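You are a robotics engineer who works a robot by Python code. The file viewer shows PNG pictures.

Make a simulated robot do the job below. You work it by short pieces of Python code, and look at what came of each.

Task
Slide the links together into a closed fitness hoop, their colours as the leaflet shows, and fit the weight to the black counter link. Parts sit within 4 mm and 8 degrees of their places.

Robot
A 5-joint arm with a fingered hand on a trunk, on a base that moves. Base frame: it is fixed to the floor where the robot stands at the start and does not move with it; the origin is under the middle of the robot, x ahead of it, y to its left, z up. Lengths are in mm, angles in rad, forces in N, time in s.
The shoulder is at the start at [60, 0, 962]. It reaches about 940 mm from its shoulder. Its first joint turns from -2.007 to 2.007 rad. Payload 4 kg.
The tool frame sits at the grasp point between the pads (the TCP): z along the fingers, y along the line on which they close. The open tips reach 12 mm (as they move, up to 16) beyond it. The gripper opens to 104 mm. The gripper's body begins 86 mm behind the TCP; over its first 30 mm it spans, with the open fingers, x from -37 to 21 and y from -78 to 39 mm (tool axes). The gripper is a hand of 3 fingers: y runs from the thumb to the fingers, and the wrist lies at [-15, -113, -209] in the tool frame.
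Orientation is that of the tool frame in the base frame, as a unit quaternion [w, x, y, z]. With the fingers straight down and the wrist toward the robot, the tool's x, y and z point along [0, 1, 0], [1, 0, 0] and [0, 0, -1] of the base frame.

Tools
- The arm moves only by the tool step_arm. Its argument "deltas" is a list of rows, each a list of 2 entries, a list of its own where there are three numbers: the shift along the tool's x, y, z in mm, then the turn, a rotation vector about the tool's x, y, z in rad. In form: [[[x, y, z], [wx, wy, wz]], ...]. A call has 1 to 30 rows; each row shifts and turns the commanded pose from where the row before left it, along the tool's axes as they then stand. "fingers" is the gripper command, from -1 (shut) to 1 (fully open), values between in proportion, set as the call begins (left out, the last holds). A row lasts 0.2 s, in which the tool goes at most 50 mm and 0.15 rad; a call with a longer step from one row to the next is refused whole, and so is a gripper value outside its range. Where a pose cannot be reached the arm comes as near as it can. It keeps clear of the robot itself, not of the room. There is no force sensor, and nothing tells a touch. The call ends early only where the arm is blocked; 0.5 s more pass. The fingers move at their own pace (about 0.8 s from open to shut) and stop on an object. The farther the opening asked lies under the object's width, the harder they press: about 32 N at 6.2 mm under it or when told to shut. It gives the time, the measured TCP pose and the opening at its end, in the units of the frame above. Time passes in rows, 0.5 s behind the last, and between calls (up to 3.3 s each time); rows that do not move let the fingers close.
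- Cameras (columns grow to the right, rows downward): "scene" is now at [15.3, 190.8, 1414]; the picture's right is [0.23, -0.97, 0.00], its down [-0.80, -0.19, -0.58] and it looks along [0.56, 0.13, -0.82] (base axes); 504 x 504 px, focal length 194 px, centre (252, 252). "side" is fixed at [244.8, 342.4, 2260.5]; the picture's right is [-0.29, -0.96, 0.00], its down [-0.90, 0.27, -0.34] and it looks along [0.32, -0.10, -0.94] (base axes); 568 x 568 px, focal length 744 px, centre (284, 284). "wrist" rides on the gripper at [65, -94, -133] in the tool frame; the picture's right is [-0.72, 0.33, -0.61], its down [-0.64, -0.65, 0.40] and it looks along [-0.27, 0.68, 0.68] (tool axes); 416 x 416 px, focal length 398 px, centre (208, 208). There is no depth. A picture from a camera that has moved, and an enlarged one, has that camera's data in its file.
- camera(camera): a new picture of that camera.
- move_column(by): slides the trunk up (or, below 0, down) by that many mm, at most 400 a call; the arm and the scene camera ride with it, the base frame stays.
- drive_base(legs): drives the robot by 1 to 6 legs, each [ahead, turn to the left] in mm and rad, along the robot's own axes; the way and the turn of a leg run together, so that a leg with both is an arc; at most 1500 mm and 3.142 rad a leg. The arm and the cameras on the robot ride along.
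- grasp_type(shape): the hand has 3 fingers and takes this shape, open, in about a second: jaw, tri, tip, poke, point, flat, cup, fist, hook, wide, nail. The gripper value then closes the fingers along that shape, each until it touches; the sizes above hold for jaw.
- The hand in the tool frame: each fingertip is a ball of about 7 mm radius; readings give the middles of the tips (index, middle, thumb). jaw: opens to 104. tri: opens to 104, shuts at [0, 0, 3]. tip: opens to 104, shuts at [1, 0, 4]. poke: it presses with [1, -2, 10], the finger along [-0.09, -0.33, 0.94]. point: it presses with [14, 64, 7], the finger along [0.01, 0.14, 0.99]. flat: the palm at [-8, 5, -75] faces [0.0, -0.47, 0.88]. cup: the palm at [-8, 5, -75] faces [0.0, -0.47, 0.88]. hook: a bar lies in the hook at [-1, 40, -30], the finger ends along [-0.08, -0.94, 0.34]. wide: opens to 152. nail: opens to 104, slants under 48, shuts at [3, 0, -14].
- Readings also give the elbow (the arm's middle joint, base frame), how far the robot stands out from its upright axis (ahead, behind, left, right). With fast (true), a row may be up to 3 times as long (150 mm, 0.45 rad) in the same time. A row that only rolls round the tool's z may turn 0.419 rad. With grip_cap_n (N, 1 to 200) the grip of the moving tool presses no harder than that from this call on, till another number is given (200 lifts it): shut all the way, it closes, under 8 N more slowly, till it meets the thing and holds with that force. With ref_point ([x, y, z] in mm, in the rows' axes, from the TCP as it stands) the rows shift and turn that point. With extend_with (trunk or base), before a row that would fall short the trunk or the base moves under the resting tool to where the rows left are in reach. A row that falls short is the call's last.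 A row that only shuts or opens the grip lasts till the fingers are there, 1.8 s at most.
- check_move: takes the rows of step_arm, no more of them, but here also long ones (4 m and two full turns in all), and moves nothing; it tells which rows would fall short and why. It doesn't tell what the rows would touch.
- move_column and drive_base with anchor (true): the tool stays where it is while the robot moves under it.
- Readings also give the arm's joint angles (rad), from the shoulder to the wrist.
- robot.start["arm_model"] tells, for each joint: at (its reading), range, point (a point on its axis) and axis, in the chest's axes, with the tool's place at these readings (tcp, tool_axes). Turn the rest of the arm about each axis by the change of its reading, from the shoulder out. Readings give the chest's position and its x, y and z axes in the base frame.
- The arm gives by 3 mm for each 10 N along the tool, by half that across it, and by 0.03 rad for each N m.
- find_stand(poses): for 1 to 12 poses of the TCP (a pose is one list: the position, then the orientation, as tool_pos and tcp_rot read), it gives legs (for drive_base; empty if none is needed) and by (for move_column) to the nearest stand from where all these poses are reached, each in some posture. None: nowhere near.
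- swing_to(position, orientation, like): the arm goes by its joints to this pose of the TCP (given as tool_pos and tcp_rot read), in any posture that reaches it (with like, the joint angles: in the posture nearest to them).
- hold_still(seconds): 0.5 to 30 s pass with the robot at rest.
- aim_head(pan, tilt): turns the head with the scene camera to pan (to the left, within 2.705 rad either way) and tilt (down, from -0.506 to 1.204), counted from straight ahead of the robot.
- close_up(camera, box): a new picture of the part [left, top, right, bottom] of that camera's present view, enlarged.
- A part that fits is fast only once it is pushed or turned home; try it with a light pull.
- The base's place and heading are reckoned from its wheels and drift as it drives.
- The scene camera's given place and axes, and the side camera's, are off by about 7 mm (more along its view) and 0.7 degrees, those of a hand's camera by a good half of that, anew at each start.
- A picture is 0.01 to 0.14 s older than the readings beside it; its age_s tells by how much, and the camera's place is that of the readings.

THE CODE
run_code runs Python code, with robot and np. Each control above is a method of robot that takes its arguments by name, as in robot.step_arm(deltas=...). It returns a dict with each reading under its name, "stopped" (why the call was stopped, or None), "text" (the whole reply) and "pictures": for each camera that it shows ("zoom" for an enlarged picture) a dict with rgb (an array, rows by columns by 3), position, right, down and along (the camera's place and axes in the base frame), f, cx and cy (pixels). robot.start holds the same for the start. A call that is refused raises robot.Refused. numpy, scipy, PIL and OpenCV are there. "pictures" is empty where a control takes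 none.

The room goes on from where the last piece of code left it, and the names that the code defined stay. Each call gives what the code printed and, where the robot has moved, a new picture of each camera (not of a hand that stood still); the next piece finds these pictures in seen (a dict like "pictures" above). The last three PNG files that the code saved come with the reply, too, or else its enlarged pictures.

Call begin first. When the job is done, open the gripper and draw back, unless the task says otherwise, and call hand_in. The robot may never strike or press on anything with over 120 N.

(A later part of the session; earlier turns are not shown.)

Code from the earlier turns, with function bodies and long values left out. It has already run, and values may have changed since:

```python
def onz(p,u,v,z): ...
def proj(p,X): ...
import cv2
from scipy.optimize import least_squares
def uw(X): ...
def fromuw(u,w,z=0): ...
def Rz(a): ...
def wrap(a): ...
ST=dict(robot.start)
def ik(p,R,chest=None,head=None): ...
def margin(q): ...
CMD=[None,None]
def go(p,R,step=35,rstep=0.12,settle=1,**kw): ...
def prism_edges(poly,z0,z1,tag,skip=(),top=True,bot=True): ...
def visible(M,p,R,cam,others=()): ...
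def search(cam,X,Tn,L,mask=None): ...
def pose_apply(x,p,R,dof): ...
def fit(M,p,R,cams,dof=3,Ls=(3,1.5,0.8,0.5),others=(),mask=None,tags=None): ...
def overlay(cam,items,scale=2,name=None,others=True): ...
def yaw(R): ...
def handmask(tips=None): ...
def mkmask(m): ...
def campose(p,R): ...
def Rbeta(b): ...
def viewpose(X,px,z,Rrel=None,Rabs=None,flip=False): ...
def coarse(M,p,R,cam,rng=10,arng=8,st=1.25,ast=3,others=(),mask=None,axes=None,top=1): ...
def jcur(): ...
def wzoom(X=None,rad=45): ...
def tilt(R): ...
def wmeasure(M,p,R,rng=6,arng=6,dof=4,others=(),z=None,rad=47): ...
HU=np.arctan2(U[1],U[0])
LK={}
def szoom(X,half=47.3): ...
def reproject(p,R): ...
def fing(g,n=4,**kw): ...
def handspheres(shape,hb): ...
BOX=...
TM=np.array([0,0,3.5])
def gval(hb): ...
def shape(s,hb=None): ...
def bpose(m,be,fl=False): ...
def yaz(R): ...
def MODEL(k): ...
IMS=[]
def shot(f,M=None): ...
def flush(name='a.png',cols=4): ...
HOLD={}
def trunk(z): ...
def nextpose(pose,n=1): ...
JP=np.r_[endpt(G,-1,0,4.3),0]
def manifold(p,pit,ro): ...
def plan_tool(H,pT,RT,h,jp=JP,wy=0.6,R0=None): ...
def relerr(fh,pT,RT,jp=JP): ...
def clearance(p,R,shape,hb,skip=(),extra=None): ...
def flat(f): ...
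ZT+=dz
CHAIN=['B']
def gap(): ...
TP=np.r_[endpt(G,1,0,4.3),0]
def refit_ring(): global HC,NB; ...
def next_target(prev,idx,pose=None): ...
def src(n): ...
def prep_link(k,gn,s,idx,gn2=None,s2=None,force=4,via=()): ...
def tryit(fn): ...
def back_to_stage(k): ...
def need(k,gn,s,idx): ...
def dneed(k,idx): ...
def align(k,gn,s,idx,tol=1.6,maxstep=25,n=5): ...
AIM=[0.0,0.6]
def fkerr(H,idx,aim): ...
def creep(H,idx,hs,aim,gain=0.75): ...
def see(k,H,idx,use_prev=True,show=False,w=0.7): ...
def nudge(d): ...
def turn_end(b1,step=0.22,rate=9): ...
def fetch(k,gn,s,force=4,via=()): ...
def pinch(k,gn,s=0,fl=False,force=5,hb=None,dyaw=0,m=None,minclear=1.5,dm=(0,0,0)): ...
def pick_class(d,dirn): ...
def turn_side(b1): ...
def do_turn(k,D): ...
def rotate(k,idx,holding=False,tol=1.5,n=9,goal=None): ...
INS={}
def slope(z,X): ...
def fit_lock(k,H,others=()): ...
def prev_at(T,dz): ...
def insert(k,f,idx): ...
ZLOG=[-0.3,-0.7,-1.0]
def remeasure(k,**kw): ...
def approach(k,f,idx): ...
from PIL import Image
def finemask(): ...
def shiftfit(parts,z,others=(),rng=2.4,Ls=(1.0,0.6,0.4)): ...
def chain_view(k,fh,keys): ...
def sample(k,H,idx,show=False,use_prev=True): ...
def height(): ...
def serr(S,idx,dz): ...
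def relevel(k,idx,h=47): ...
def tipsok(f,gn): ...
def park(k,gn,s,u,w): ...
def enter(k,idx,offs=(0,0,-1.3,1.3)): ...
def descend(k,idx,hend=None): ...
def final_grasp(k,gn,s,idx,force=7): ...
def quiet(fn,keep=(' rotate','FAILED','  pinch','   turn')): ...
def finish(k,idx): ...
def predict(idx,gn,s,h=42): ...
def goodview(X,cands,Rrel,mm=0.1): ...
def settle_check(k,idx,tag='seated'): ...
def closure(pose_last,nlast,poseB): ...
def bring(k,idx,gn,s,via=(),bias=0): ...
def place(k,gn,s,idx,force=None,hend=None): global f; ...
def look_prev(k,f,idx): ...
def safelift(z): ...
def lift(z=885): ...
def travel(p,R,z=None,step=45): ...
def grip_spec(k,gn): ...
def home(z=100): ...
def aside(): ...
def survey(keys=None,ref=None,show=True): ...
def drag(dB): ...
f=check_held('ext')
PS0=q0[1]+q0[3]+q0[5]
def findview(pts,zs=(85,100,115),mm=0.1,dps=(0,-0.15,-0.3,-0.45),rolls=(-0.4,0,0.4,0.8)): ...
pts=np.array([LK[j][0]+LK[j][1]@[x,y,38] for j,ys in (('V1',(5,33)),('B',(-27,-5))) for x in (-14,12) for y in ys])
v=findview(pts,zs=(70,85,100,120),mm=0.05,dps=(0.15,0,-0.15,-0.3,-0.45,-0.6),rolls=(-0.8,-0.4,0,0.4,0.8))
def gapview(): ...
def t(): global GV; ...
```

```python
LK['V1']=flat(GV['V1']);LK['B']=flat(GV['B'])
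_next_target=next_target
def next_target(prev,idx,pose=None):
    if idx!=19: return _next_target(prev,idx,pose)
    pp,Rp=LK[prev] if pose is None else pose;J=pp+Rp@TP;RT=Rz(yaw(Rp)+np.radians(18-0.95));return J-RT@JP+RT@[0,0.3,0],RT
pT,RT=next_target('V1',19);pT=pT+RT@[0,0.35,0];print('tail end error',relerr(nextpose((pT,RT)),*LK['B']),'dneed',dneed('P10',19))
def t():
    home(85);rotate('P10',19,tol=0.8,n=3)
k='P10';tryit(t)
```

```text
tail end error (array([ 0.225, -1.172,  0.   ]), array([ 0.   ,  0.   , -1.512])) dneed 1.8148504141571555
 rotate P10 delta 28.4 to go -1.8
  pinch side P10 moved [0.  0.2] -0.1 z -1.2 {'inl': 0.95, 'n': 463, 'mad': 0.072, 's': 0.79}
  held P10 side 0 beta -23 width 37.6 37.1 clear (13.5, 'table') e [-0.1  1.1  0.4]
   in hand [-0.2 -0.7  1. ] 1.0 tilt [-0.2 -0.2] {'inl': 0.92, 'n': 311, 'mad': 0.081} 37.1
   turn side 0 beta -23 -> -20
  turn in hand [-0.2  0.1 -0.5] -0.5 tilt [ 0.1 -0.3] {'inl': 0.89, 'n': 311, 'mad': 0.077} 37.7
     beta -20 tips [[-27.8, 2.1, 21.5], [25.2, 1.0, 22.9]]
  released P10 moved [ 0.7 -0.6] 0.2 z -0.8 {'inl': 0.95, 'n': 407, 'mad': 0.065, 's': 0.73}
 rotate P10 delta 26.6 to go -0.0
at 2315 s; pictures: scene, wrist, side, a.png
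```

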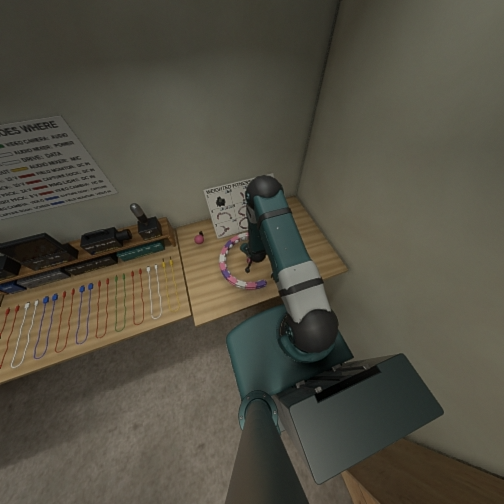

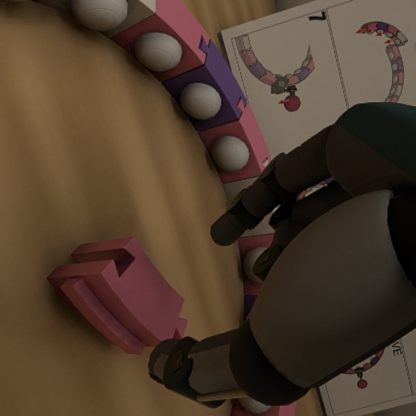

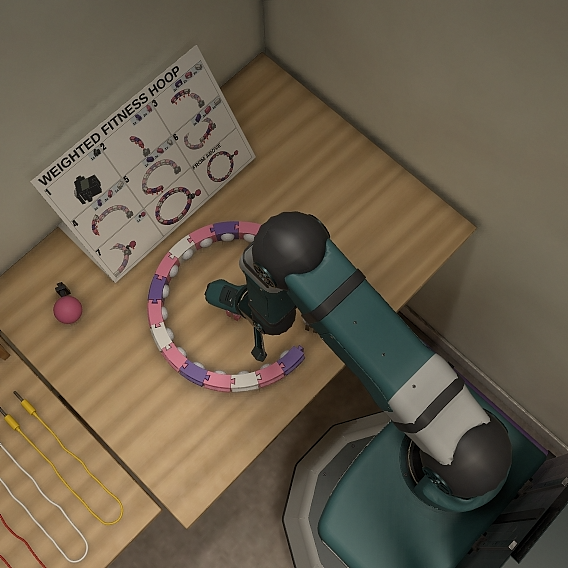

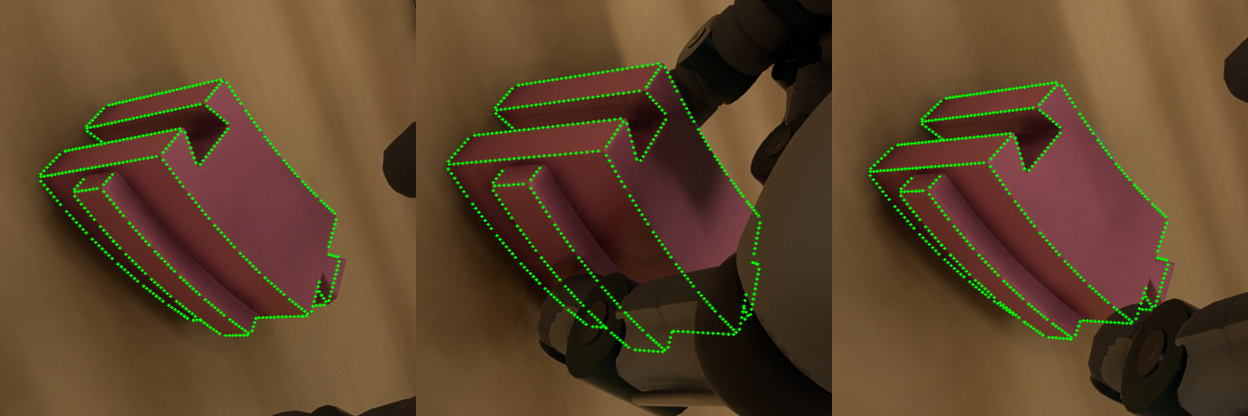

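```python
def approach(k,f,idx,wy=0.35):
    H=look_prev(k,f,idx);pT,RT=next_target(CHAIN[-1],idx);p,R,oe=plan_tool(H,pT,RT,54,wy=wy);go(p,R,step=25,settle=0)
    b=jcur()[0]-CMD[0];p,R,oe=plan_tool(H,pT,RT,46,wy=wy);go(p-b,reproject(p-b,R),step=6,settle=0);INS['H']=H
    print('  planned',oe.round(1),'clear at the end',clearance(p-[0,0,43 if HOLD['gn']=='side' else 30],R,'tip',HOLD['hb']))
def t():
    global f
    f=final_grasp('P10','side',0,19,force=10);approach('P10',f,19,wy=1.0)
    S=sample('P10',INS['H'],19,show=True);e,er,RT=serr(S,19,height()[0]);print(e,er);AIM[:]=[0.4*er[2],0.45]
    enter('P10',19,offs=(0,))
tryit(t)
```

```text
pinch side P10 moved [-0.3 -0.7] 0.2 z -1.0 {'inl': 0.95, 'n': 463, 'mad': 0.074, 's': 0.82}
  held P10 side 0 beta -21 width 36.7 36.1 clear (12.2, 'table') e [-1.4  0.5 -0.9]
  final in hand [-0.3  0.5  0.5] -0.4 tilt [-0.4  0.8] {'inl': 0.91, 'n': 304, 'mad': 0.085} 36.1
   tips [[-27.8, 2.1, 19.0], [23.4, 1.3, 20.7]]
  prev [ 0.6 -0.3  0. ] -0.2 z4 [-1.1 -0.9 -1.1] slope [ 1.01 -0.51] {'inl': 0.97, 'n': 303, 'mad': 0.044, 's': 0.93} held [0.2 0.3] 0.94 [173.2 173.1 173.3 173.2]
  planned [-0.5  0.2  0.4] clear at the end (14.6, 'table')
[ 1.383 -1.701 46.547] [-0.476  0.693  0.258]
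  hover [[-0.3, 0.8, 43.7], [0.5, -0.2, 43.4], [1.5, 0.2, 42.0]] [-0.4  0.5  0.2] dz -0.7 prior -0.6 look -1.0 tri -3.0 dT [-0.2  0.2] close -0.6 seen
   at 37 err [ 0.5  1.  36.1] turned [ 3.2 -0.1 -0.2]
   at 34.3 err [ 0.3  0.2 34.2] turned [-0.1 -0.3  0.2]
   at 32 err [ 0.7 -0.  31.8] turned [ 1.2 -0.2  0.5]
at 2335 s; pictures: scene, wrist, side, a.png
```

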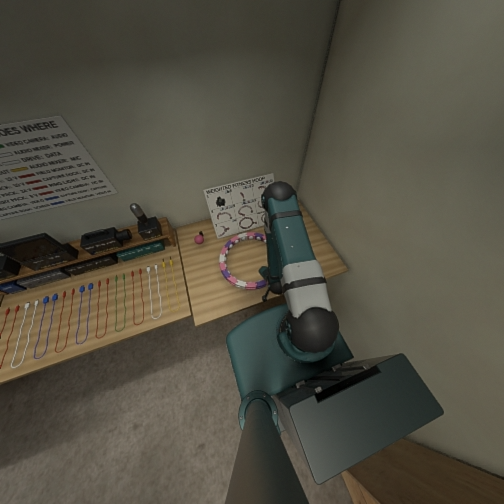

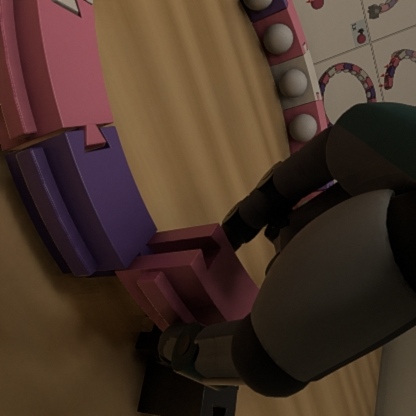

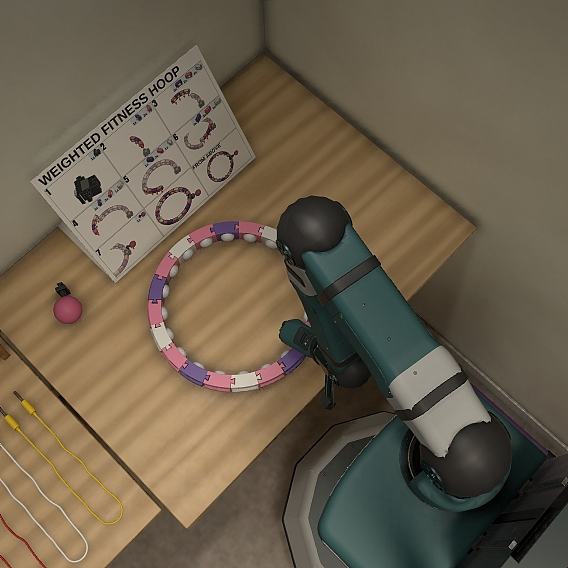

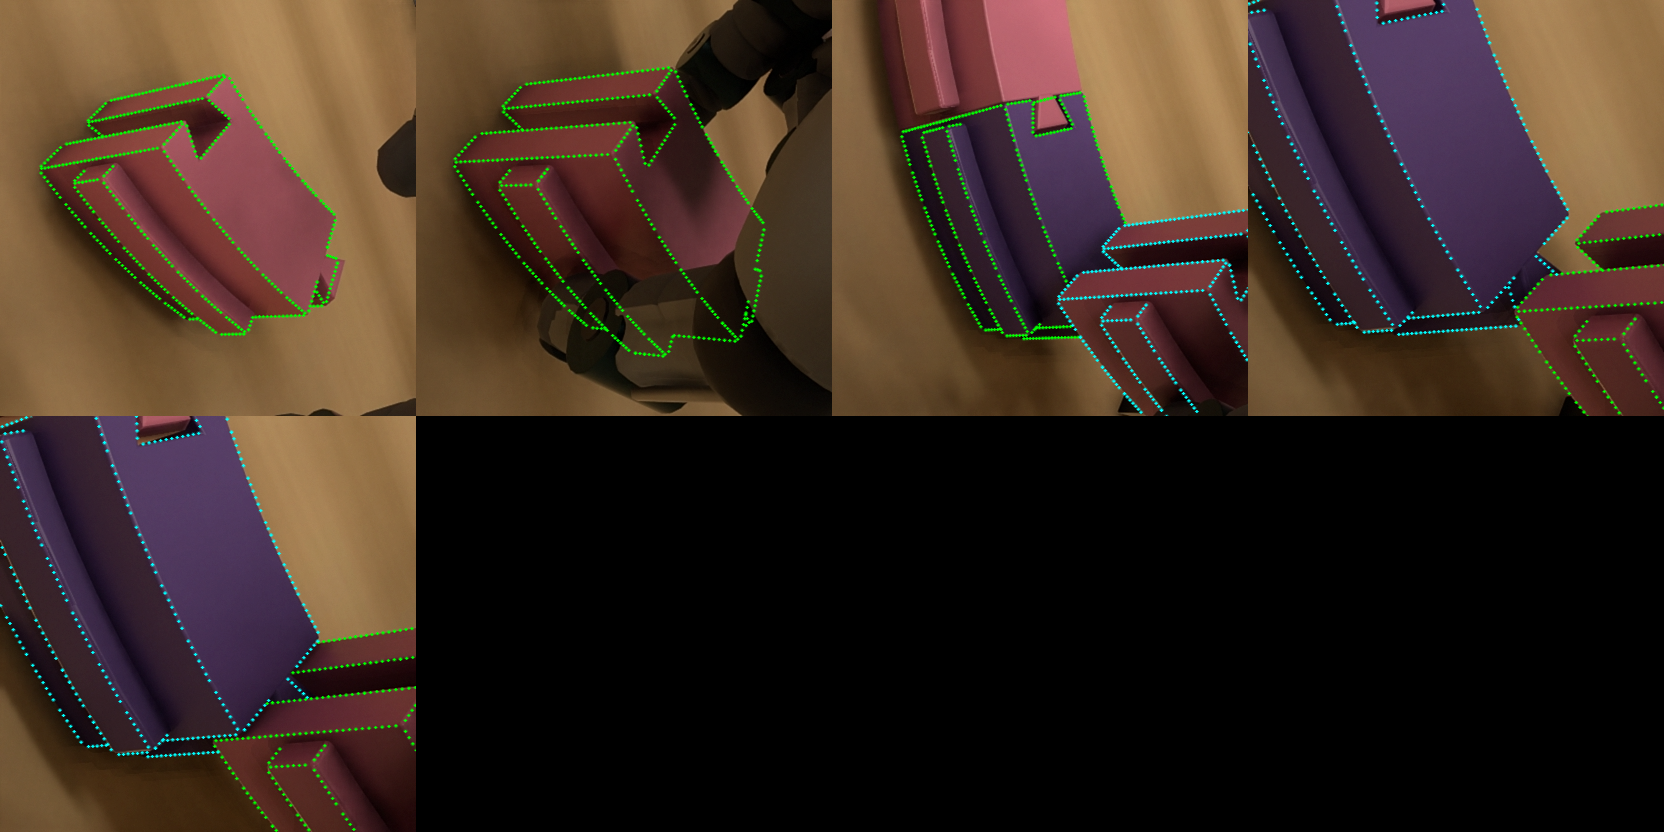

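```python
def t():
    descend('P10',19,hend=2);fing(gval(HOLD['hb']-1),n=6);go(CMD[0]+[0,0,20],CMD[1],step=7,settle=0);settle_check('P10',19)
tryit(t)
```

```text
at 26 err [ 0.8  0.9 26.1] [1.1 0.1 0.3]
   at 18 err [ 0.7  0.7 18. ] [ 0.5 -0.2  0.1]
   at 10 err [1.  0.4 9.7] [ 0.5 -0.3 -0.1]
   at 2 err [0.2 0.2 0.8] [-0.1 -0.8  0.6]
  seated P10 joint [-0.1  0.1 -0. ] [ 0.1 -0.1 -1.7] ring [-1.6  0.3 -0.7] -0.5 {'inl': 0.88, 'n': 277, 'mad': 0.064} 0.89
at 2343 s; pictures: scene, wrist, side, a.png
```

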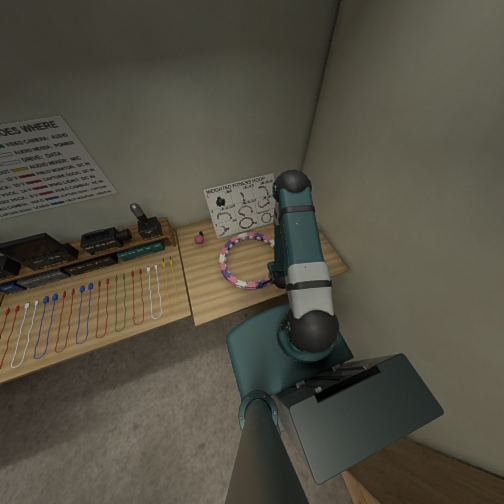

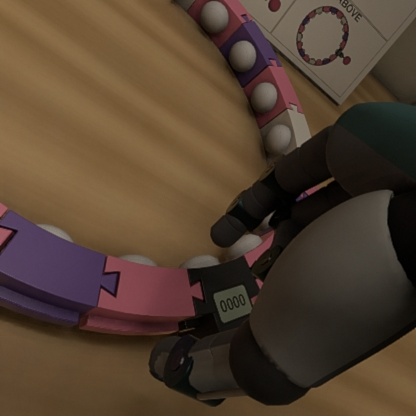

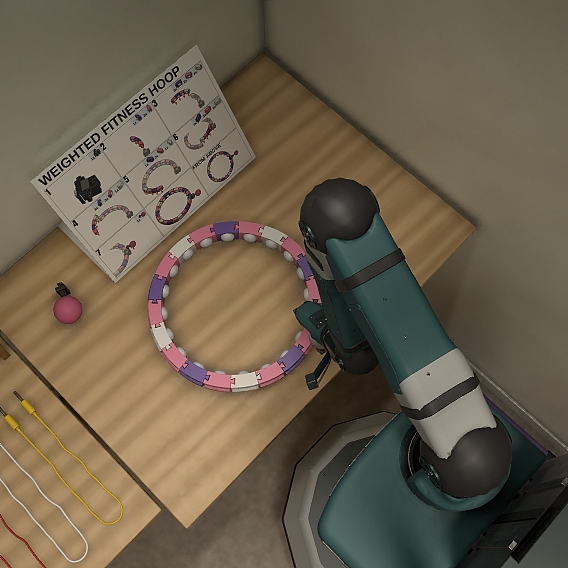

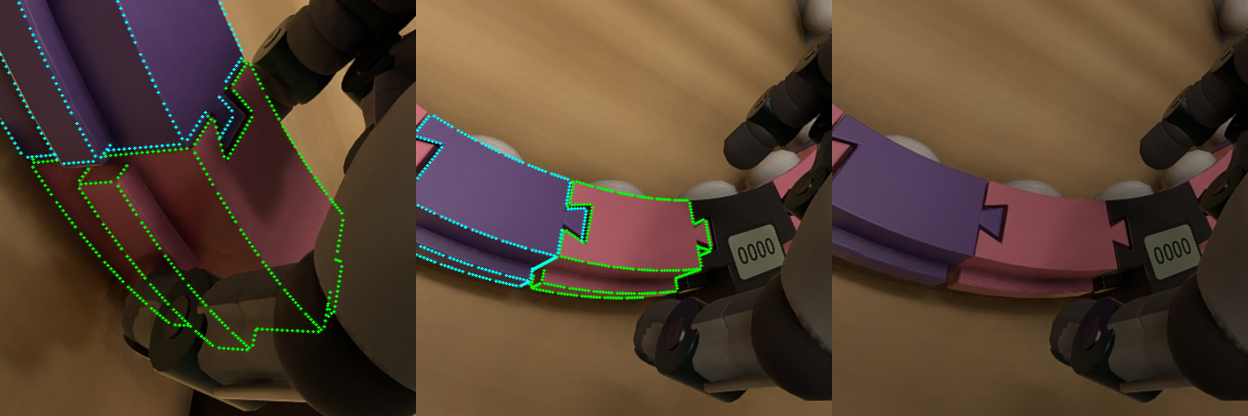

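```python
CHAIN.append('P10');refit_ring();home(110)
IMS.clear();pw,Rw=LK['WT'];print(uw(pw),np.degrees(yaw(Rw)-HU))
z=szoom(fromuw(132,500,ZT+25),30);Image.fromarray(z['rgb']).save('b.png')
Image.fromarray(robot.close_up(camera='side',box=[85,195,175,285])['pictures']['zoom']['rgb']).save('c.png')
Image.fromarray(robot.close_up(camera='side',box=[150,135,250,235])['pictures']['zoom']['rgb']).save('d.png')
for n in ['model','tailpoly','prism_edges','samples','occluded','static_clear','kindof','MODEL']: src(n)
```

```text
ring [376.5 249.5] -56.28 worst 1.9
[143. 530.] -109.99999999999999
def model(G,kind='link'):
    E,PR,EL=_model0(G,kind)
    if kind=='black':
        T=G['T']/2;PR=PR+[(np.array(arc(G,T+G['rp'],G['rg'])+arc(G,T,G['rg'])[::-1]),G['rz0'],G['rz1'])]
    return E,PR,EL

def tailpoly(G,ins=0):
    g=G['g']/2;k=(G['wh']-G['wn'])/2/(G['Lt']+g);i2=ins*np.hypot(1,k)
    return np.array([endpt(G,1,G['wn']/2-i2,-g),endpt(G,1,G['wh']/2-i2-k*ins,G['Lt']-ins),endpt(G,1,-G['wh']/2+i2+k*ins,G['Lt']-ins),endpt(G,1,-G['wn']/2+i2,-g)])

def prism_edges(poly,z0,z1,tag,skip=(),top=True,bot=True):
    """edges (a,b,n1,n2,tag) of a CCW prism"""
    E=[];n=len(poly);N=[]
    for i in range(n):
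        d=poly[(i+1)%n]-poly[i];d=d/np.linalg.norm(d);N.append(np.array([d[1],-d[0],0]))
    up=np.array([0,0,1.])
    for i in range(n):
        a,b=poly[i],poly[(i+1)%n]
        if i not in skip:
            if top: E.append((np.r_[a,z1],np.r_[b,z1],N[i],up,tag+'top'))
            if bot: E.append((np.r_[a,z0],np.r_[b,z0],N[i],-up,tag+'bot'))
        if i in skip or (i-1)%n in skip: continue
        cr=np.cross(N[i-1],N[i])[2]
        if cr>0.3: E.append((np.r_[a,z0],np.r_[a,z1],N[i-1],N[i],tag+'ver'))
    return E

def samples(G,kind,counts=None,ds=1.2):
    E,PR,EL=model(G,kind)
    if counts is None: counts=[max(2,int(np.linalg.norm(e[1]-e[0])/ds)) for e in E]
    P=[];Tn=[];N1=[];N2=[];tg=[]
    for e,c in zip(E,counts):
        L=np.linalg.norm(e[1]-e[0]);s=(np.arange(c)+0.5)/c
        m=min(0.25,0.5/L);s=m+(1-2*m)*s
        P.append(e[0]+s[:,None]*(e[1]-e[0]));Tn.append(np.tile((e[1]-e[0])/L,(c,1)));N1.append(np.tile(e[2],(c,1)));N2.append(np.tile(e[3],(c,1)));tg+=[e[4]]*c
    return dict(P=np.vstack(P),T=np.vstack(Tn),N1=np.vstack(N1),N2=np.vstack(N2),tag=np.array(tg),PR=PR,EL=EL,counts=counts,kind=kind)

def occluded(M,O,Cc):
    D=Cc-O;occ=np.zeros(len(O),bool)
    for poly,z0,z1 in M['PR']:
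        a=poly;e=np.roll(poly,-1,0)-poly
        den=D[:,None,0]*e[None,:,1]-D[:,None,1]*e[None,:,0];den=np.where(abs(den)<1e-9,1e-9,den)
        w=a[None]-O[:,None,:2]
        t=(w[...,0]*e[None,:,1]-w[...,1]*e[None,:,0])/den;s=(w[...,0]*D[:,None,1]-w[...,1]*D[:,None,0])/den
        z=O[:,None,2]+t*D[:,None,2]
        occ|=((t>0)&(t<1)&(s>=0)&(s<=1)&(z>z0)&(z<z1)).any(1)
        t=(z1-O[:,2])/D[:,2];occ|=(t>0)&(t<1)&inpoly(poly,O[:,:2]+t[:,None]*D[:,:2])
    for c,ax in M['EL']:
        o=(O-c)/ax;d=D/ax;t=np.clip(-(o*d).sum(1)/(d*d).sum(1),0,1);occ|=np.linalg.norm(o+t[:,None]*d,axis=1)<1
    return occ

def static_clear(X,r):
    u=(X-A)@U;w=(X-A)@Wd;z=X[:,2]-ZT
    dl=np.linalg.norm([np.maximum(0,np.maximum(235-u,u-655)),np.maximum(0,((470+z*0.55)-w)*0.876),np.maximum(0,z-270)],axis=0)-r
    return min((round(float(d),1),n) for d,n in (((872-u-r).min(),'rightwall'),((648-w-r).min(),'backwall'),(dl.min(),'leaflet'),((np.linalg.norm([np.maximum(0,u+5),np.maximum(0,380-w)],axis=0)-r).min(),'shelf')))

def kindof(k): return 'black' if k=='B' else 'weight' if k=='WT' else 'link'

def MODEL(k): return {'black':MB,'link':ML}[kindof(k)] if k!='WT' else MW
at 2346 s; pictures: scene, wrist, side, b.png, c.png, d.png
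```

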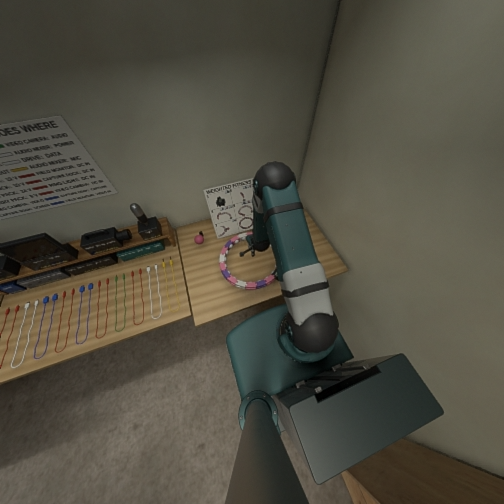

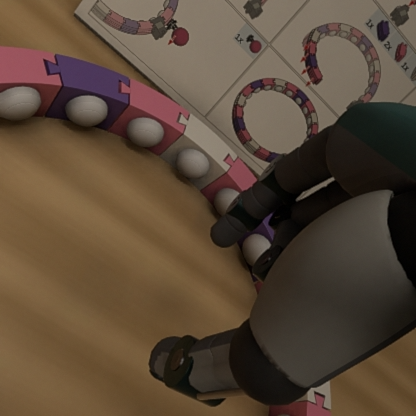

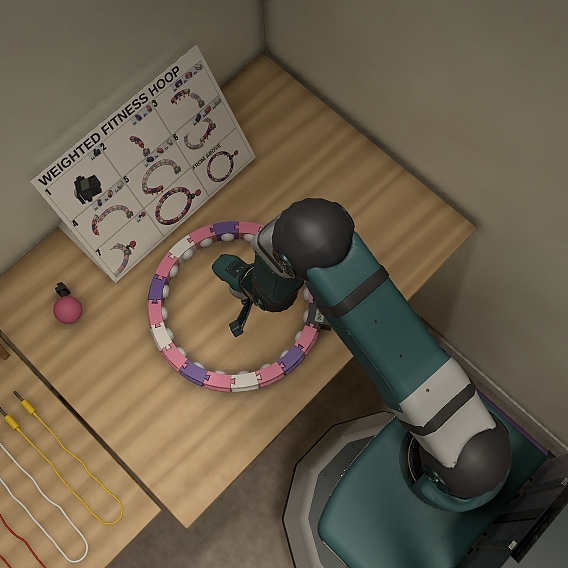

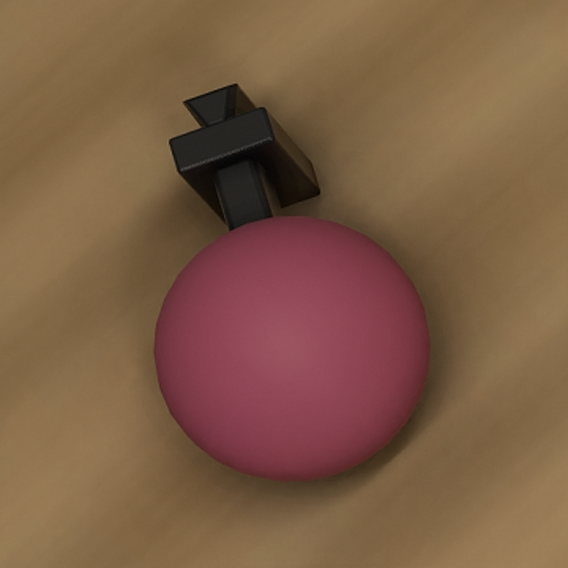

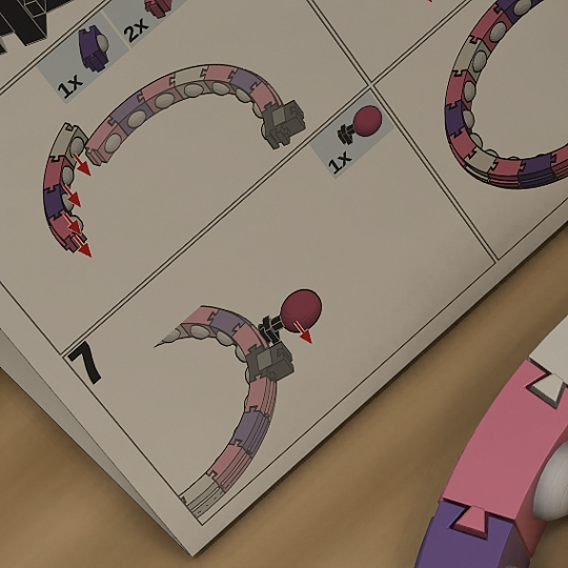

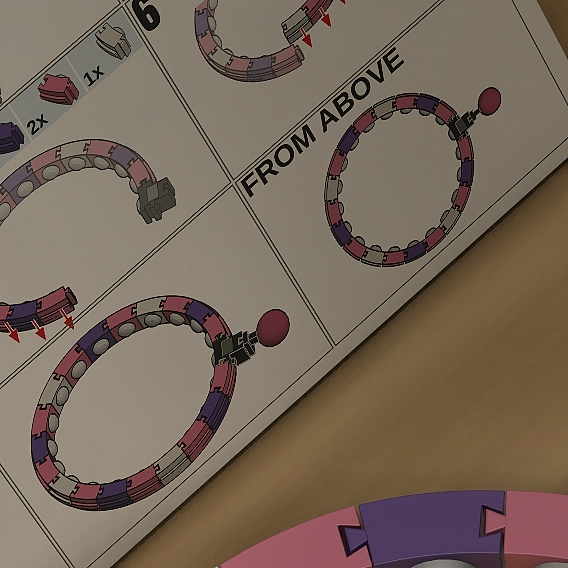

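```python
trunk(1140);Xp=fromuw(141,524,ZT+22);WV=[];IMS.clear()
for b,px,zz in ((0.45,(130,200),110),(0,(120,220),110),(-0.35,(120,230),105)):
    p,R=viewpose(Xp,px,ZT+zz,Rbeta(b));c=clearance(p,R,'tip',34);print(b,uw(p).round(),round(margin(ik(p,R)),2),c)
    if c[0]<15 or margin(ik(p,R))<0.2: continue
    travel(p,R,z=ZT+125);go(p,R);z=wzoom(fromuw(134,505,ZT+24),58);z2=wzoom(Xp+[0,0,0],30);WV.append((z,z2));IMS+=[z['rgb'],z2['rgb']]
flush()
```

```text
0.45 [183. 408.] 0.91 (62.5, 'WT')
0 [184. 473.] 1.12 (45.2, 'WT')
-0.35 [171. 489.] 1.08 (39.2, 'WT')
at 2359 s; pictures: scene, wrist, side, a.png
```

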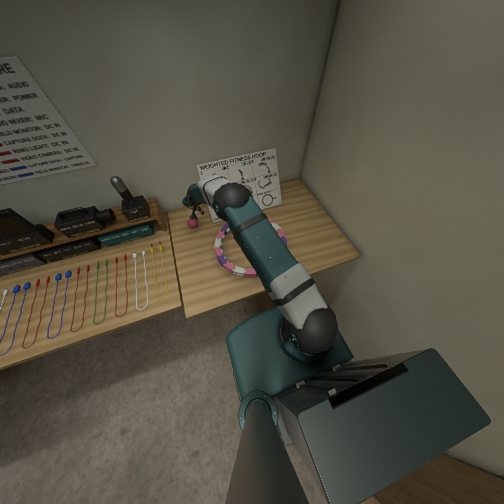

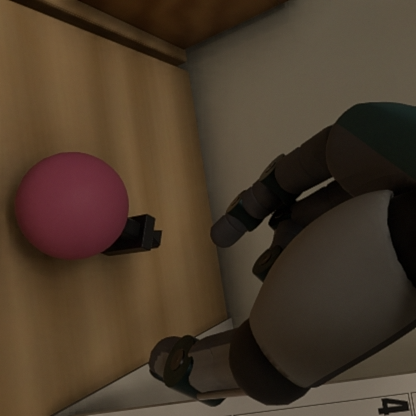

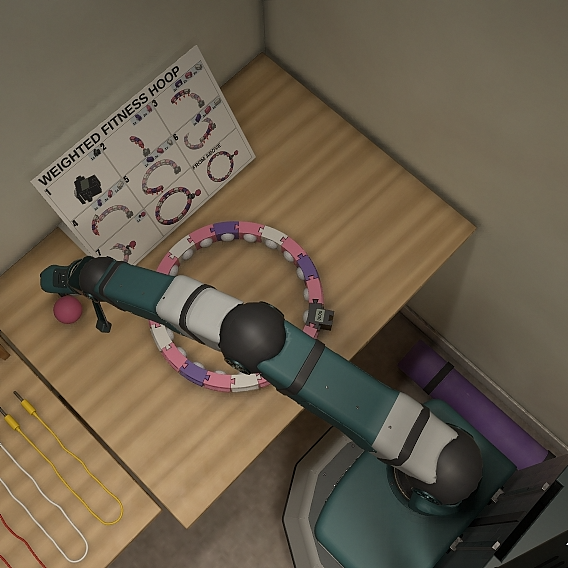

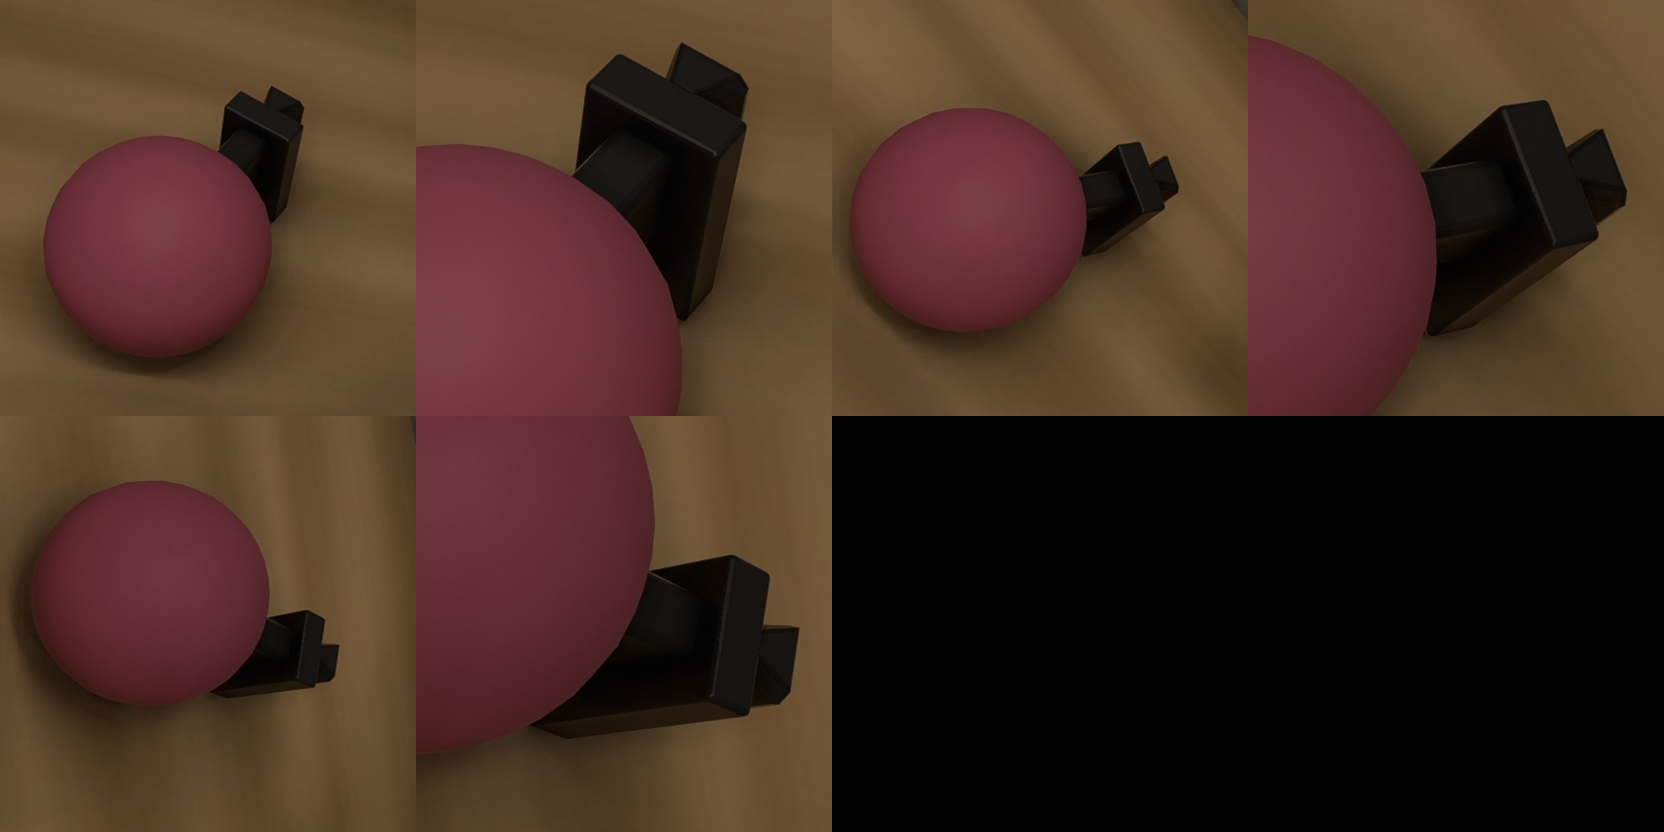

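```python
def ball_edge(z,c,r,n=120,L=4,mask=None):
    """points of the ball's outline near the expected one, as unit rays"""
    d=c-z['position'];D=np.linalg.norm(d);d/=D;a=np.cross(d,[0,0,1.]);a/=np.linalg.norm(a);b=np.cross(d,a);th=np.linspace(0,2*np.pi,n,endpoint=False)
    e=np.cos(th)[:,None]*a+np.sin(th)[:,None]*b;X=c-d*r*r/D+e*r*np.sqrt(1-r*r/D/D);T=np.cross(d,e);sc=z['f']/((c-z['position'])@z['along'])
    im=z['rgb'].astype(np.float32);ch=cv2.GaussianBlur((im[...,0]-im[...,1]*1.0+0.6*(im[...,2]-im[...,1]))/(im.sum(2)+25),(0,0),0.8)
    q=proj(z,X);nn=proj(z,X+e*0.1)-q;nn/=np.linalg.norm(nn,axis=1)[:,None];s=np.arange(-L*sc,L*sc,0.5);cc=(q[:,None]+s[None,:,None]*nn[:,None]-0.5).astype(np.float32)
    pr=cv2.remap(ch,cc[...,0],cc[...,1],cv2.INTER_LINEAR,borderMode=cv2.BORDER_REPLICATE);g=pr[:,:-4]-pr[:,4:];i=g.argmax(1);h=im.shape[0]
    Q=q+s[i+2][:,None]*nn;ok=(g.max(1)>0.03)&(q.min(1)>6)&(q.max(1)<h-6)
    if mask is not None: ok&=~mask(z,q)
    Q=Q[ok];R=z['along']+(Q[:,:1]-z['cx'])/z['f']*z['right']+(Q[:,1:]-z['cy'])/z['f']*z['down'];return R/np.linalg.norm(R,axis=1)[:,None],Q
def ball_res(z,rays,c,r): return np.linalg.norm(np.cross(rays,c-z['position']),axis=1)-r
c=fromuw(125,485,ZT+28);r=28.
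for L in (9,4,1.5):
    E=[ball_edge(z,c,r,L=L)[0] for z,_ in WV]
    s=least_squares(lambda x:np.concatenate([ball_res(z,e,x[:3],x[3]) for (z,_),e in zip(WV,E)]),np.r_[c,r],loss='cauchy',f_scale=0.4);c,r=s.x[:3],s.x[3];print(uw(c).round(1),round(c[2]-ZT,2),round(r,2),[len(e) for e in E],np.median(abs(s.fun)).round(2))
BC,BR=c,r
def wmodel(W,ds=1.0):
    h=W['H'];E=[];pl=np.array([[0,-W['wp']/2],[W['tp'],-W['wp']/2],[W['tp'],W['wp']/2],[0,W['wp']/2]]);E+=prism_edges(pl,0,h,'b')
    wn,wh,Lt=W['wn'],W['wh'],W['Lt'];tl=np.array([[0,wn/2],[-Lt,wh/2],[-Lt,-wh/2],[0,-wn/2]]);E+=prism_edges(tl,3,h-3,'t',skip=(3,),top=False,bot=False)
    st=np.array([[W['tp'],-4.5],[W['xb']-20,-4.5],[W['xb']-20,4.5],[W['tp'],4.5]]);PR=[(pl,0,h),(tl,1.5,h-1.5),(st,W['zb']-5,W['zb']+5)];EL=[(np.array([W['xb'],0,W['zb']]),np.ones(3)*(W['r']+0.7))]
    P=[];Tn=[];N1=[];N2=[];tg=[]
    for e in E:
        L=np.linalg.norm(e[1]-e[0]);n={'v':24}.get(e[4][1],14 if abs(e[1][1]-e[0][1])>5 else 5);s=(np.arange(n)+0.5)/n;m=min(0.25,1.0/L);s=m+(1-2*m)*s
        P.append(e[0]+s[:,None]*(e[1]-e[0]));Tn.append(np.tile((e[1]-e[0])/L,(n,1)));N1.append(np.tile(e[2],(n,1)));N2.append(np.tile(e[3],(n,1)));tg+=[e[4]]*n
    return dict(P=np.vstack(P),T=np.vstack(Tn),N1=np.vstack(N1),N2=np.vstack(N2),tag=np.array(tg),PR=PR,EL=EL,kind='weight')
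# plate corners from the pictures (2nd picture of each pair): top face corners
cor=[[(204,55),(330,122),(300,157),(173,84)],[(298,101),(350,235),(309,248),(254,107)],[(354,159),(333,297),(294,282),(317,139)]]
C3=[]
for j in range(4):
    s=least_squares(lambda x:np.concatenate([proj(WV[i][1],x)[0]-cor[i][j] for i in range(3)]),Xp);C3.append(s.x);print(uw(s.x).round(1),round(s.x[2]-ZT,1),abs(s.fun).max().round(1))
C3=np.array(C3);print(np.linalg.norm(C3-np.roll(C3,-1,0),axis=1),np.linalg.norm((C3[:2].mean(0)-BC)[:2]))
```

```text
[125.9 480.9] 35.15 27.79 [120, 120, 120] 0.21
[125.9 480.9] 35.13 27.8 [120, 120, 120] 0.19
[126.  480.9] 35.22 27.79 [120, 120, 120] 0.23
[137.3 529.2] 46.6 3.1
[155.6 520.9] 46.7 4.1
[152.8 514.1] 46.5 3.1
[134.1 523.2] 45.9 3.7
[20.057  7.397 20.733  6.829] 48.71462650951583
at 2359 s; pictures: none, as the robot has not moved
```

```python
for cc in ([(294,290),(224,326),(151,321)],):
    s=least_squares(lambda x:np.concatenate([proj(WV[i][1],x)[0]-cc[i] for i in range(3)]),Xp);print(uw(s.x).round(1),round(s.x[2]-ZT,1),abs(s.fun).max().round(1))
s=least_squares(lambda x:np.concatenate([proj(WV[i][1],x)[0]-q for i,q in ((0,(268,320)),(1,(185,335)))]),Xp);print(uw(s.x).round(1),round(s.x[2]-ZT,1),abs(s.fun).max().round(1))
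# single-view depth of the ball from its size, and the side camera
for z,_ in WV:
    e=ball_edge(z,BC,BR,L=1.5)[0];s=least_squares(lambda x:ball_res(z,e,x,28.0),BC,loss='cauchy',f_scale=0.3);print(uw(s.x).round(1),round(s.x[2]-ZT,1))
print(ST['chest position'],jcur()[0]-CMD[0],ST['joint angles'])
```

```text
[155.7 519.7] 12.0 2.3
[152.6 512.1] 14.1 2.0
[125.4 481.5] 34.8
[125.9 482. ] 33.2
[125.8 482.1] 33.4
[242.6, 63.7, 1140.7] [-2.652 -1.479  1.82 ] [-0.255, 1.073, 0.0, 1.136, 0.0, 0.213, -0.546]
at 2359 s; pictures: none, as the robot has not moved
```

```python
IMS.clear();LK['WT']=(fromuw(146,525,ZT+7),Rz(HU+np.radians(-114)))
for b,px,zz in ((-0.8,(110,230),75),):
    p,R=viewpose(fromuw(134,503,ZT+28),px,ZT+zz,Rbeta(b));c=clearance(p,R,'tip',34);print(b,uw(p).round(),round(margin(ik(p,R)),2),c,uw(campose(p,R)['position']).round(),campose(p,R)['position'][2]-ZT)
    if c[0]>12:
        travel(p,R,z=ZT+125);go(p,R,step=15);z=wzoom(fromuw(134,505,ZT+24),58);z2=wzoom(Xp+[0,0,5],30);WV.append((z,z2));IMS+=[z['rgb'],z2['rgb']]
if IMS: flush()
```

```text
-0.8 [146. 511.] 1.16 (9.7, 'WT') [158. 345.] 117.77409585077316
at 2359 s; pictures: none, as the robot has not moved
```

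```python
IMS.clear()
p,R=viewpose(fromuw(134,503,ZT+28),(150,130),ZT+70,Rbeta(-0.75));c=clearance(p,R,'tip',34);print(uw(p).round(),round(margin(ik(p,R)),2),c,uw(campose(p,R)['position']).round(),campose(p,R)['position'][2]-ZT)
if c[0]>15:
    travel(p,R,z=ZT+125);go(p,R,step=15);z=wzoom(fromuw(134,505,ZT+24),58);z2=wzoom(Xp+[0,0,0],30);WV.append((z,z2));IMS+=[z['rgb'],z2['rgb']];flush()
```

```text
[199. 507.] 1.22 (9.0, 'leaflet') [197. 343.] 119.65886589372508
at 2359 s; pictures: none, as the robot has not moved
```

```python
W=dict(H=38,wp=21.5,tp=8,wn=6.9,wh=12.4,Lt=7.7,xb=49,zb=27,r=27.8);MW=wmodel(W)
def refine_w(W,views,p,R,keys=('H','wp','tp','wh','Lt')):
    for Lmm in (1.5,1.0,0.6,0.5):
        M=wmodel(W);obs=[]
        for cam in views:
            v=visible(M,p,R,cam);sc=cam['f']/((p-cam['position'])@cam['along']);q,n,w,ok,ins=search(cam,M['P'][v]@R.T+p,M['T'][v]@R.T,max(2,Lmm*sc));obs.append((cam,np.where(v)[0][ok],q[ok],n[ok],w[ok],sc))
        def res(x):
            W2=dict(W,**{k_:W[k_]+d for k_,d in zip(keys,x[6:])});P=wmodel(W2)['P'];p2,R2=pose_apply(x[:6],p,R,6)
            return np.concatenate([((proj(c,P[i]@R2.T+p2)-q)*n).sum(1)/sc*np.sqrt(w) for c,i,q,n,w,sc in obs]+[0.1*x])
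        s=least_squares(res,np.zeros(6+len(keys)),loss='cauchy',f_scale=max(0.15,Lmm/4));W=dict(W,**{k_:round(float(W[k_]+d),2) for k_,d in zip(keys,s.x[6:])});p,R=pose_apply(s.x[:6],p,R,6)
    return W,p,R,np.median(abs(s.fun))
d=(C3[2:].mean(0)-C3[:2].mean(0));Rw=Rz(np.arctan2(*(BC-C3.mean(0))[[1,0]]));pw=C3[:2].mean(0)-[0,0,38]-Rw[:,0]*0.4
W1_,pw,Rw,md=refine_w(W,[z2 for z,z2 in WV],pw,Rw);print(W1_,uw(pw).round(1),round(pw[2]-ZT,1),tilt(Rw).round(1),np.degrees(yaw(Rw)-HU).round(1),md,'ball in frame',(Rw.T@(BC-pw)).round(1))
IMS.clear();IMS+=[overlay(z2,[(wmodel(W1_),pw,Rw)],1) for z,z2 in WV];flush();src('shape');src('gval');print(TM)
```

```text
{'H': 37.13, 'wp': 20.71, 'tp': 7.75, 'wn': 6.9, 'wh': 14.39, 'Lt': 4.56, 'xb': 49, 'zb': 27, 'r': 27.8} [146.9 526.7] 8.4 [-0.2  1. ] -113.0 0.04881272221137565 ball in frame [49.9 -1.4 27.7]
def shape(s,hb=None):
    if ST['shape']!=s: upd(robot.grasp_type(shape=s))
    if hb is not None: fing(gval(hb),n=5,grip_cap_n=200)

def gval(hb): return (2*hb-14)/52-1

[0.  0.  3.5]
at 2359 s; pictures: a.png
```

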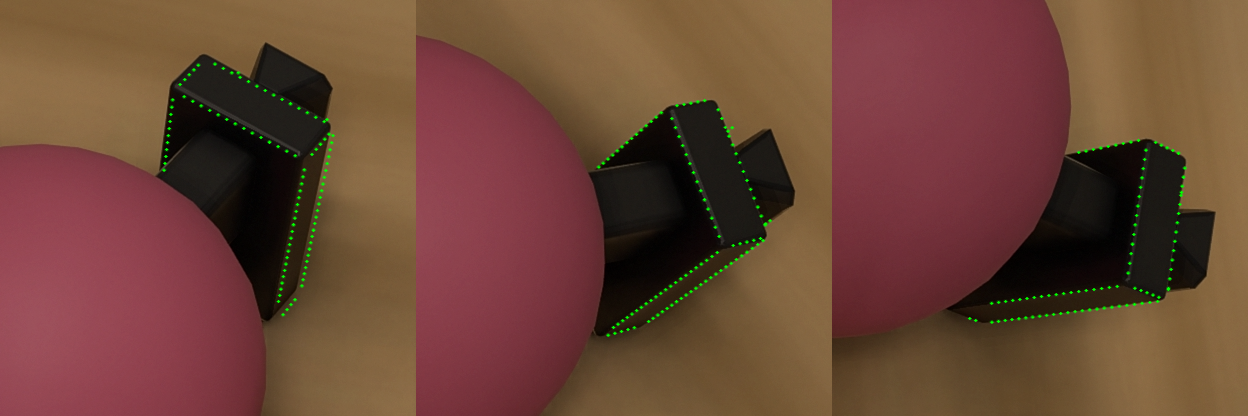

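```python
zs=z if False else None
p,R=bpose(np.r_[fromuw(300,330)[:2],ZT+130],0);safelift(ZT+130);go(p,R)
zs=szoom(fromuw(132,500,ZT+25),30);c=fromuw(125,485,ZT+28);r=28.
for L in (6,2,1.2):
    e=ball_edge(zs,c,r,L=L)[0];s=least_squares(lambda x:ball_res(zs,e,np.r_[x[:2],ZT+x[2]],x[2]),np.r_[c[:2],r],loss='cauchy',f_scale=0.3);r=s.x[2];c=np.r_[s.x[:2],ZT+r];print(uw(c).round(1),r.round(2),len(e))
W=dict(H=38,wp=21.2,tp=7.9,wn=6.9,wh=12.4,Lt=7.7,xb=51,zb=float(r),r=float(r));MW=wmodel(W)
p0=c-Rw[:,0]*51;p0[2]=ZT;cc=coarse(MW,p0,Rz(yaw(Rw)),zs,rng=3,arng=4,st=0.5,ast=2);fw=fit(MW,cc[1],cc[2],[zs],dof=3,Ls=(1.2,0.8,0.5));print(fw[2],uw(fw[0]).round(1),np.degrees(yaw(fw[1])-HU).round(1),(fw[1].T@(c-fw[0])).round(1))
Image.fromarray(overlay(zs,[(MW,*fw[:2])],1)).save('b.png')
for z_,_ in WV:
    e=ball_edge(z_,BC,BR,L=1.5)[0];s=least_squares(lambda x:ball_res(z_,e,x,r),BC,loss='cauchy',f_scale=0.3);print(uw(s.x).round(1),round(s.x[2]-ZT,1))
```

```text
[123.7 485.5] 28.76 120
[123.7 485.5] 28.77 120
[123.7 485.5] 28.76 120
{'inl': 0.85, 'n': 130, 'mad': 0.086} [145.7 532.6] -114.1 [52.  -0.8 28.8]
[124.7 485.9] 28.7
[125.6 485.2] 27.5
[125.3 485.7] 28.7
at 2361 s; pictures: scene, wrist, side, b.png
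```

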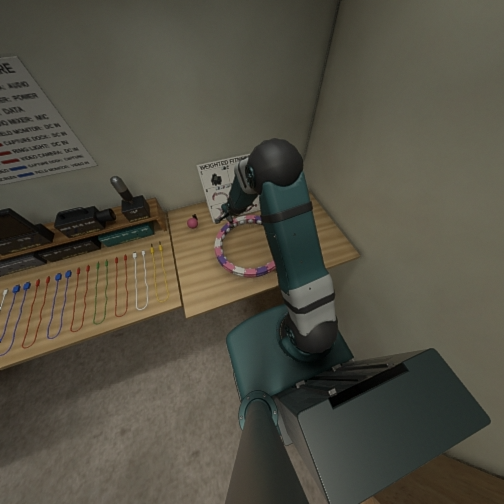

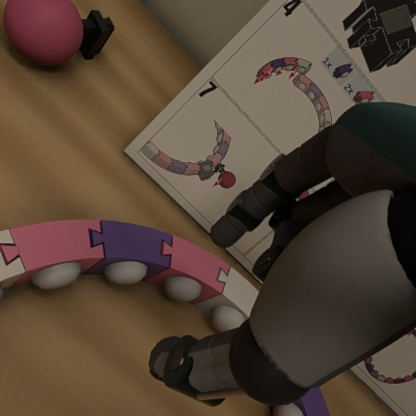

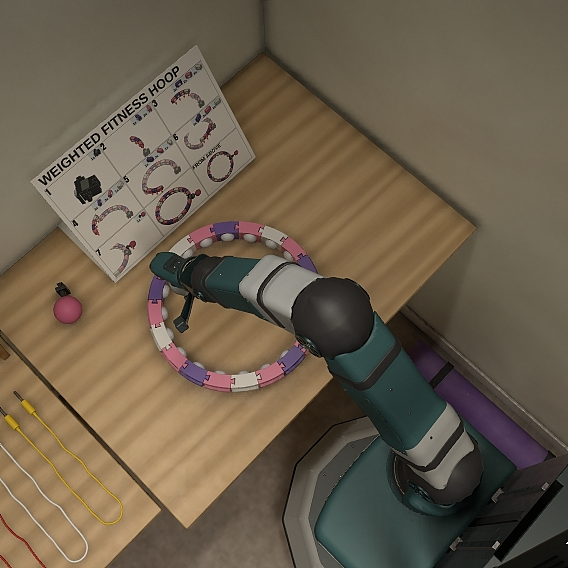

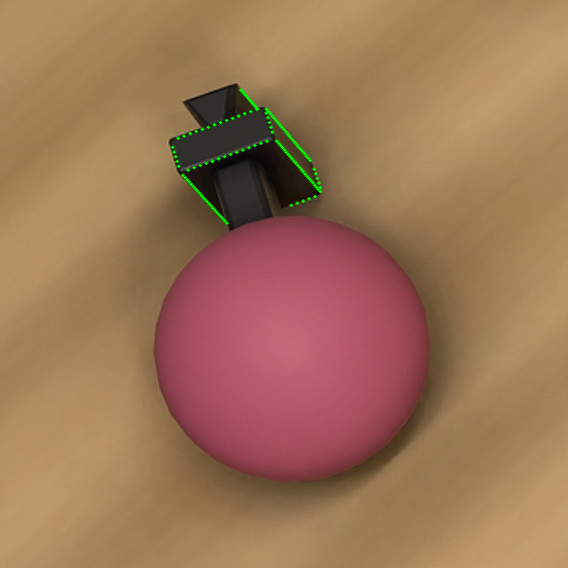

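```python
W.update(xb=52.0,zb=28.8,r=28.8);MW=wmodel(W);BL=np.array([W['xb'],0,W['zb']]);RB=W['r']
BOX['weight']=[(-8,8,-11,11,0,38),(8,26,-5,5,23,35),(30,74,-22,22,5,52),(24,80,-12,12,17,41),(40,64,-28,28,17,41)]
BC=fromuw(125.2,485.6,ZT+28.6);Rw=Rz(HU+np.radians(-114.6));LK['WT']=(BC-Rw@BL,Rw)
def plate_clear(p,R,hb,shape_='tri'):
    S=handspheres(shape_,hb);X=(S[:,:3]@R.T+p-LK['WT'][0])@LK['WT'][1];d=9e9
    for b in BOX['weight'][:2]:
        d=min(d,(np.linalg.norm(np.maximum(0,np.maximum(np.array(b[::2])-X,X-np.array(b[1::2]))),axis=1)-S[:,3]).min())
    return round(float(d),1),round(float((np.linalg.norm(X-BL,axis=1)-S[:,3]-RB).min()),1)
def see_ball(c0,L=5,mask=None,show=True):
    z=wzoom(c0,42);mk=mkmask(finemask()) if mask is None else mask;c=c0
    for l in (L,2,1.2):
        e,Q=ball_edge(z,c,RB,L=l,mask=mk);s=least_squares(lambda x:ball_res(z,e,x,RB),c,loss='cauchy',f_scale=0.3);c=s.x
    if show:
        im=z['rgb'].copy()
        for q in Q: cv2.circle(im,(int(q[0]),int(q[1])),1,(0,255,0),-1)
        IMS.append(im)
    return c,len(e),round(float(np.median(abs(s.fun))),2),z
for b in (-0.2,-0.35,-0.5):
    p,R=bpose(BC+[0,0,-1.5],b);print(b,round(margin(ik(p,R)),2),[plate_clear(p+[0,0,dz],R,44) for dz in (0,15,30)],clearance(p,R,'tri',44,skip=('WT',)))
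```

```text
-0.2 0.87 [(17.0, 7.2), (17.6, 9.4), (24.5, 15.6)] (17.4, 'table')
-0.35 0.95 [(24.8, 7.2), (25.7, 9.4), (31.6, 15.0)] (16.2, 'table')
-0.5 1.04 [(28.9, 7.2), (30.5, 9.2), (37.2, 14.3)] (15.1, 'table')
at 2361 s; pictures: none, as the robot has not moved
```

```python
def grab_ball(be,force=15,dz=-1.5,view=True):
    pw,Rw=LK['WT'];c=pw+Rw@BL;safelift(ZT+110);shape('tri',44)
    p,R=bpose(c+[0,0,dz],be);assert clearance(p,R,'tri',44,skip=('WT',))[0]>8 and min(plate_clear(p,R,44))>2
    pv,Rv=viewpose(c,(120,235),ZT+95,Rbeta(be))
    if margin(ik(pv,Rv))<0.08 or clearance(pv,Rv,'tri',44)[0]<12: pv,Rv=np.r_[p[:2],ZT+90],R
    travel(pv,Rv,z=ZT+110);go(pv,Rv);c2,n,mad,z=see_ball(c);print('ball moved',(c2-c).round(1),n,mad);assert n>50 and np.linalg.norm(c2-c)<7
    c=c2+np.r_[slope(z,c2),1]*(c[2]-c2[2])*0.6;LK['WT']=(c-Rw@BL,Rw);p,R=bpose(c+[0,0,dz],be)
    go(np.r_[p[:2],ZT+75],R,step=20);b1=CMD[0]-jcur()[0];p1=p+b1*0.7;go(p1,reproject(p1,R),step=10);e=p-jcur()[0]
    if abs(e).max()>1.0: nudge(np.clip(e*0.6,-3,3))
    fing(-1,n=8,grip_cap_n=force);pj,Rj=jcur();tp=np.array(ST['fingertips']);print('width',ST['grip_width'],'tips',tp.round(1).tolist(),'e',e.round(1))
    c3,n,mad,z=see_ball(c,L=4);print('ball in tool',(Rj.T@(c3-pj)).round(1),n,mad,'height',round(c3[2]-ZT,1))
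    HOLD.update(k='WT',gn='ball',be=be,fl=False,hb=44,b=CMD[0]-pj,m=BL,z=W['zb'],s=0,rel=(Rz(-yaz(Rj))@(LK['WT'][0]-(pj+Rj@TM)*[1,1,0]),wrap(yaw(Rw)-yaz(Rj))),F=force)
k='WT';tryit(lambda: grab_ball(-0.3))
```

```text
ball moved [ 0.  -0.2 -1.8] 120 0.09
width 49.9 tips [[9.4, 32.1, 3.8], [-8.8, 34.6, 4.8], [0.7, -32.3, 3.6]] e [ 0.8 -2.   0.1]
ball in tool [-2.1  0.3  0.5] 45 0.09 height 28.4
at 2373 s; pictures: scene, wrist, side, a.png
```

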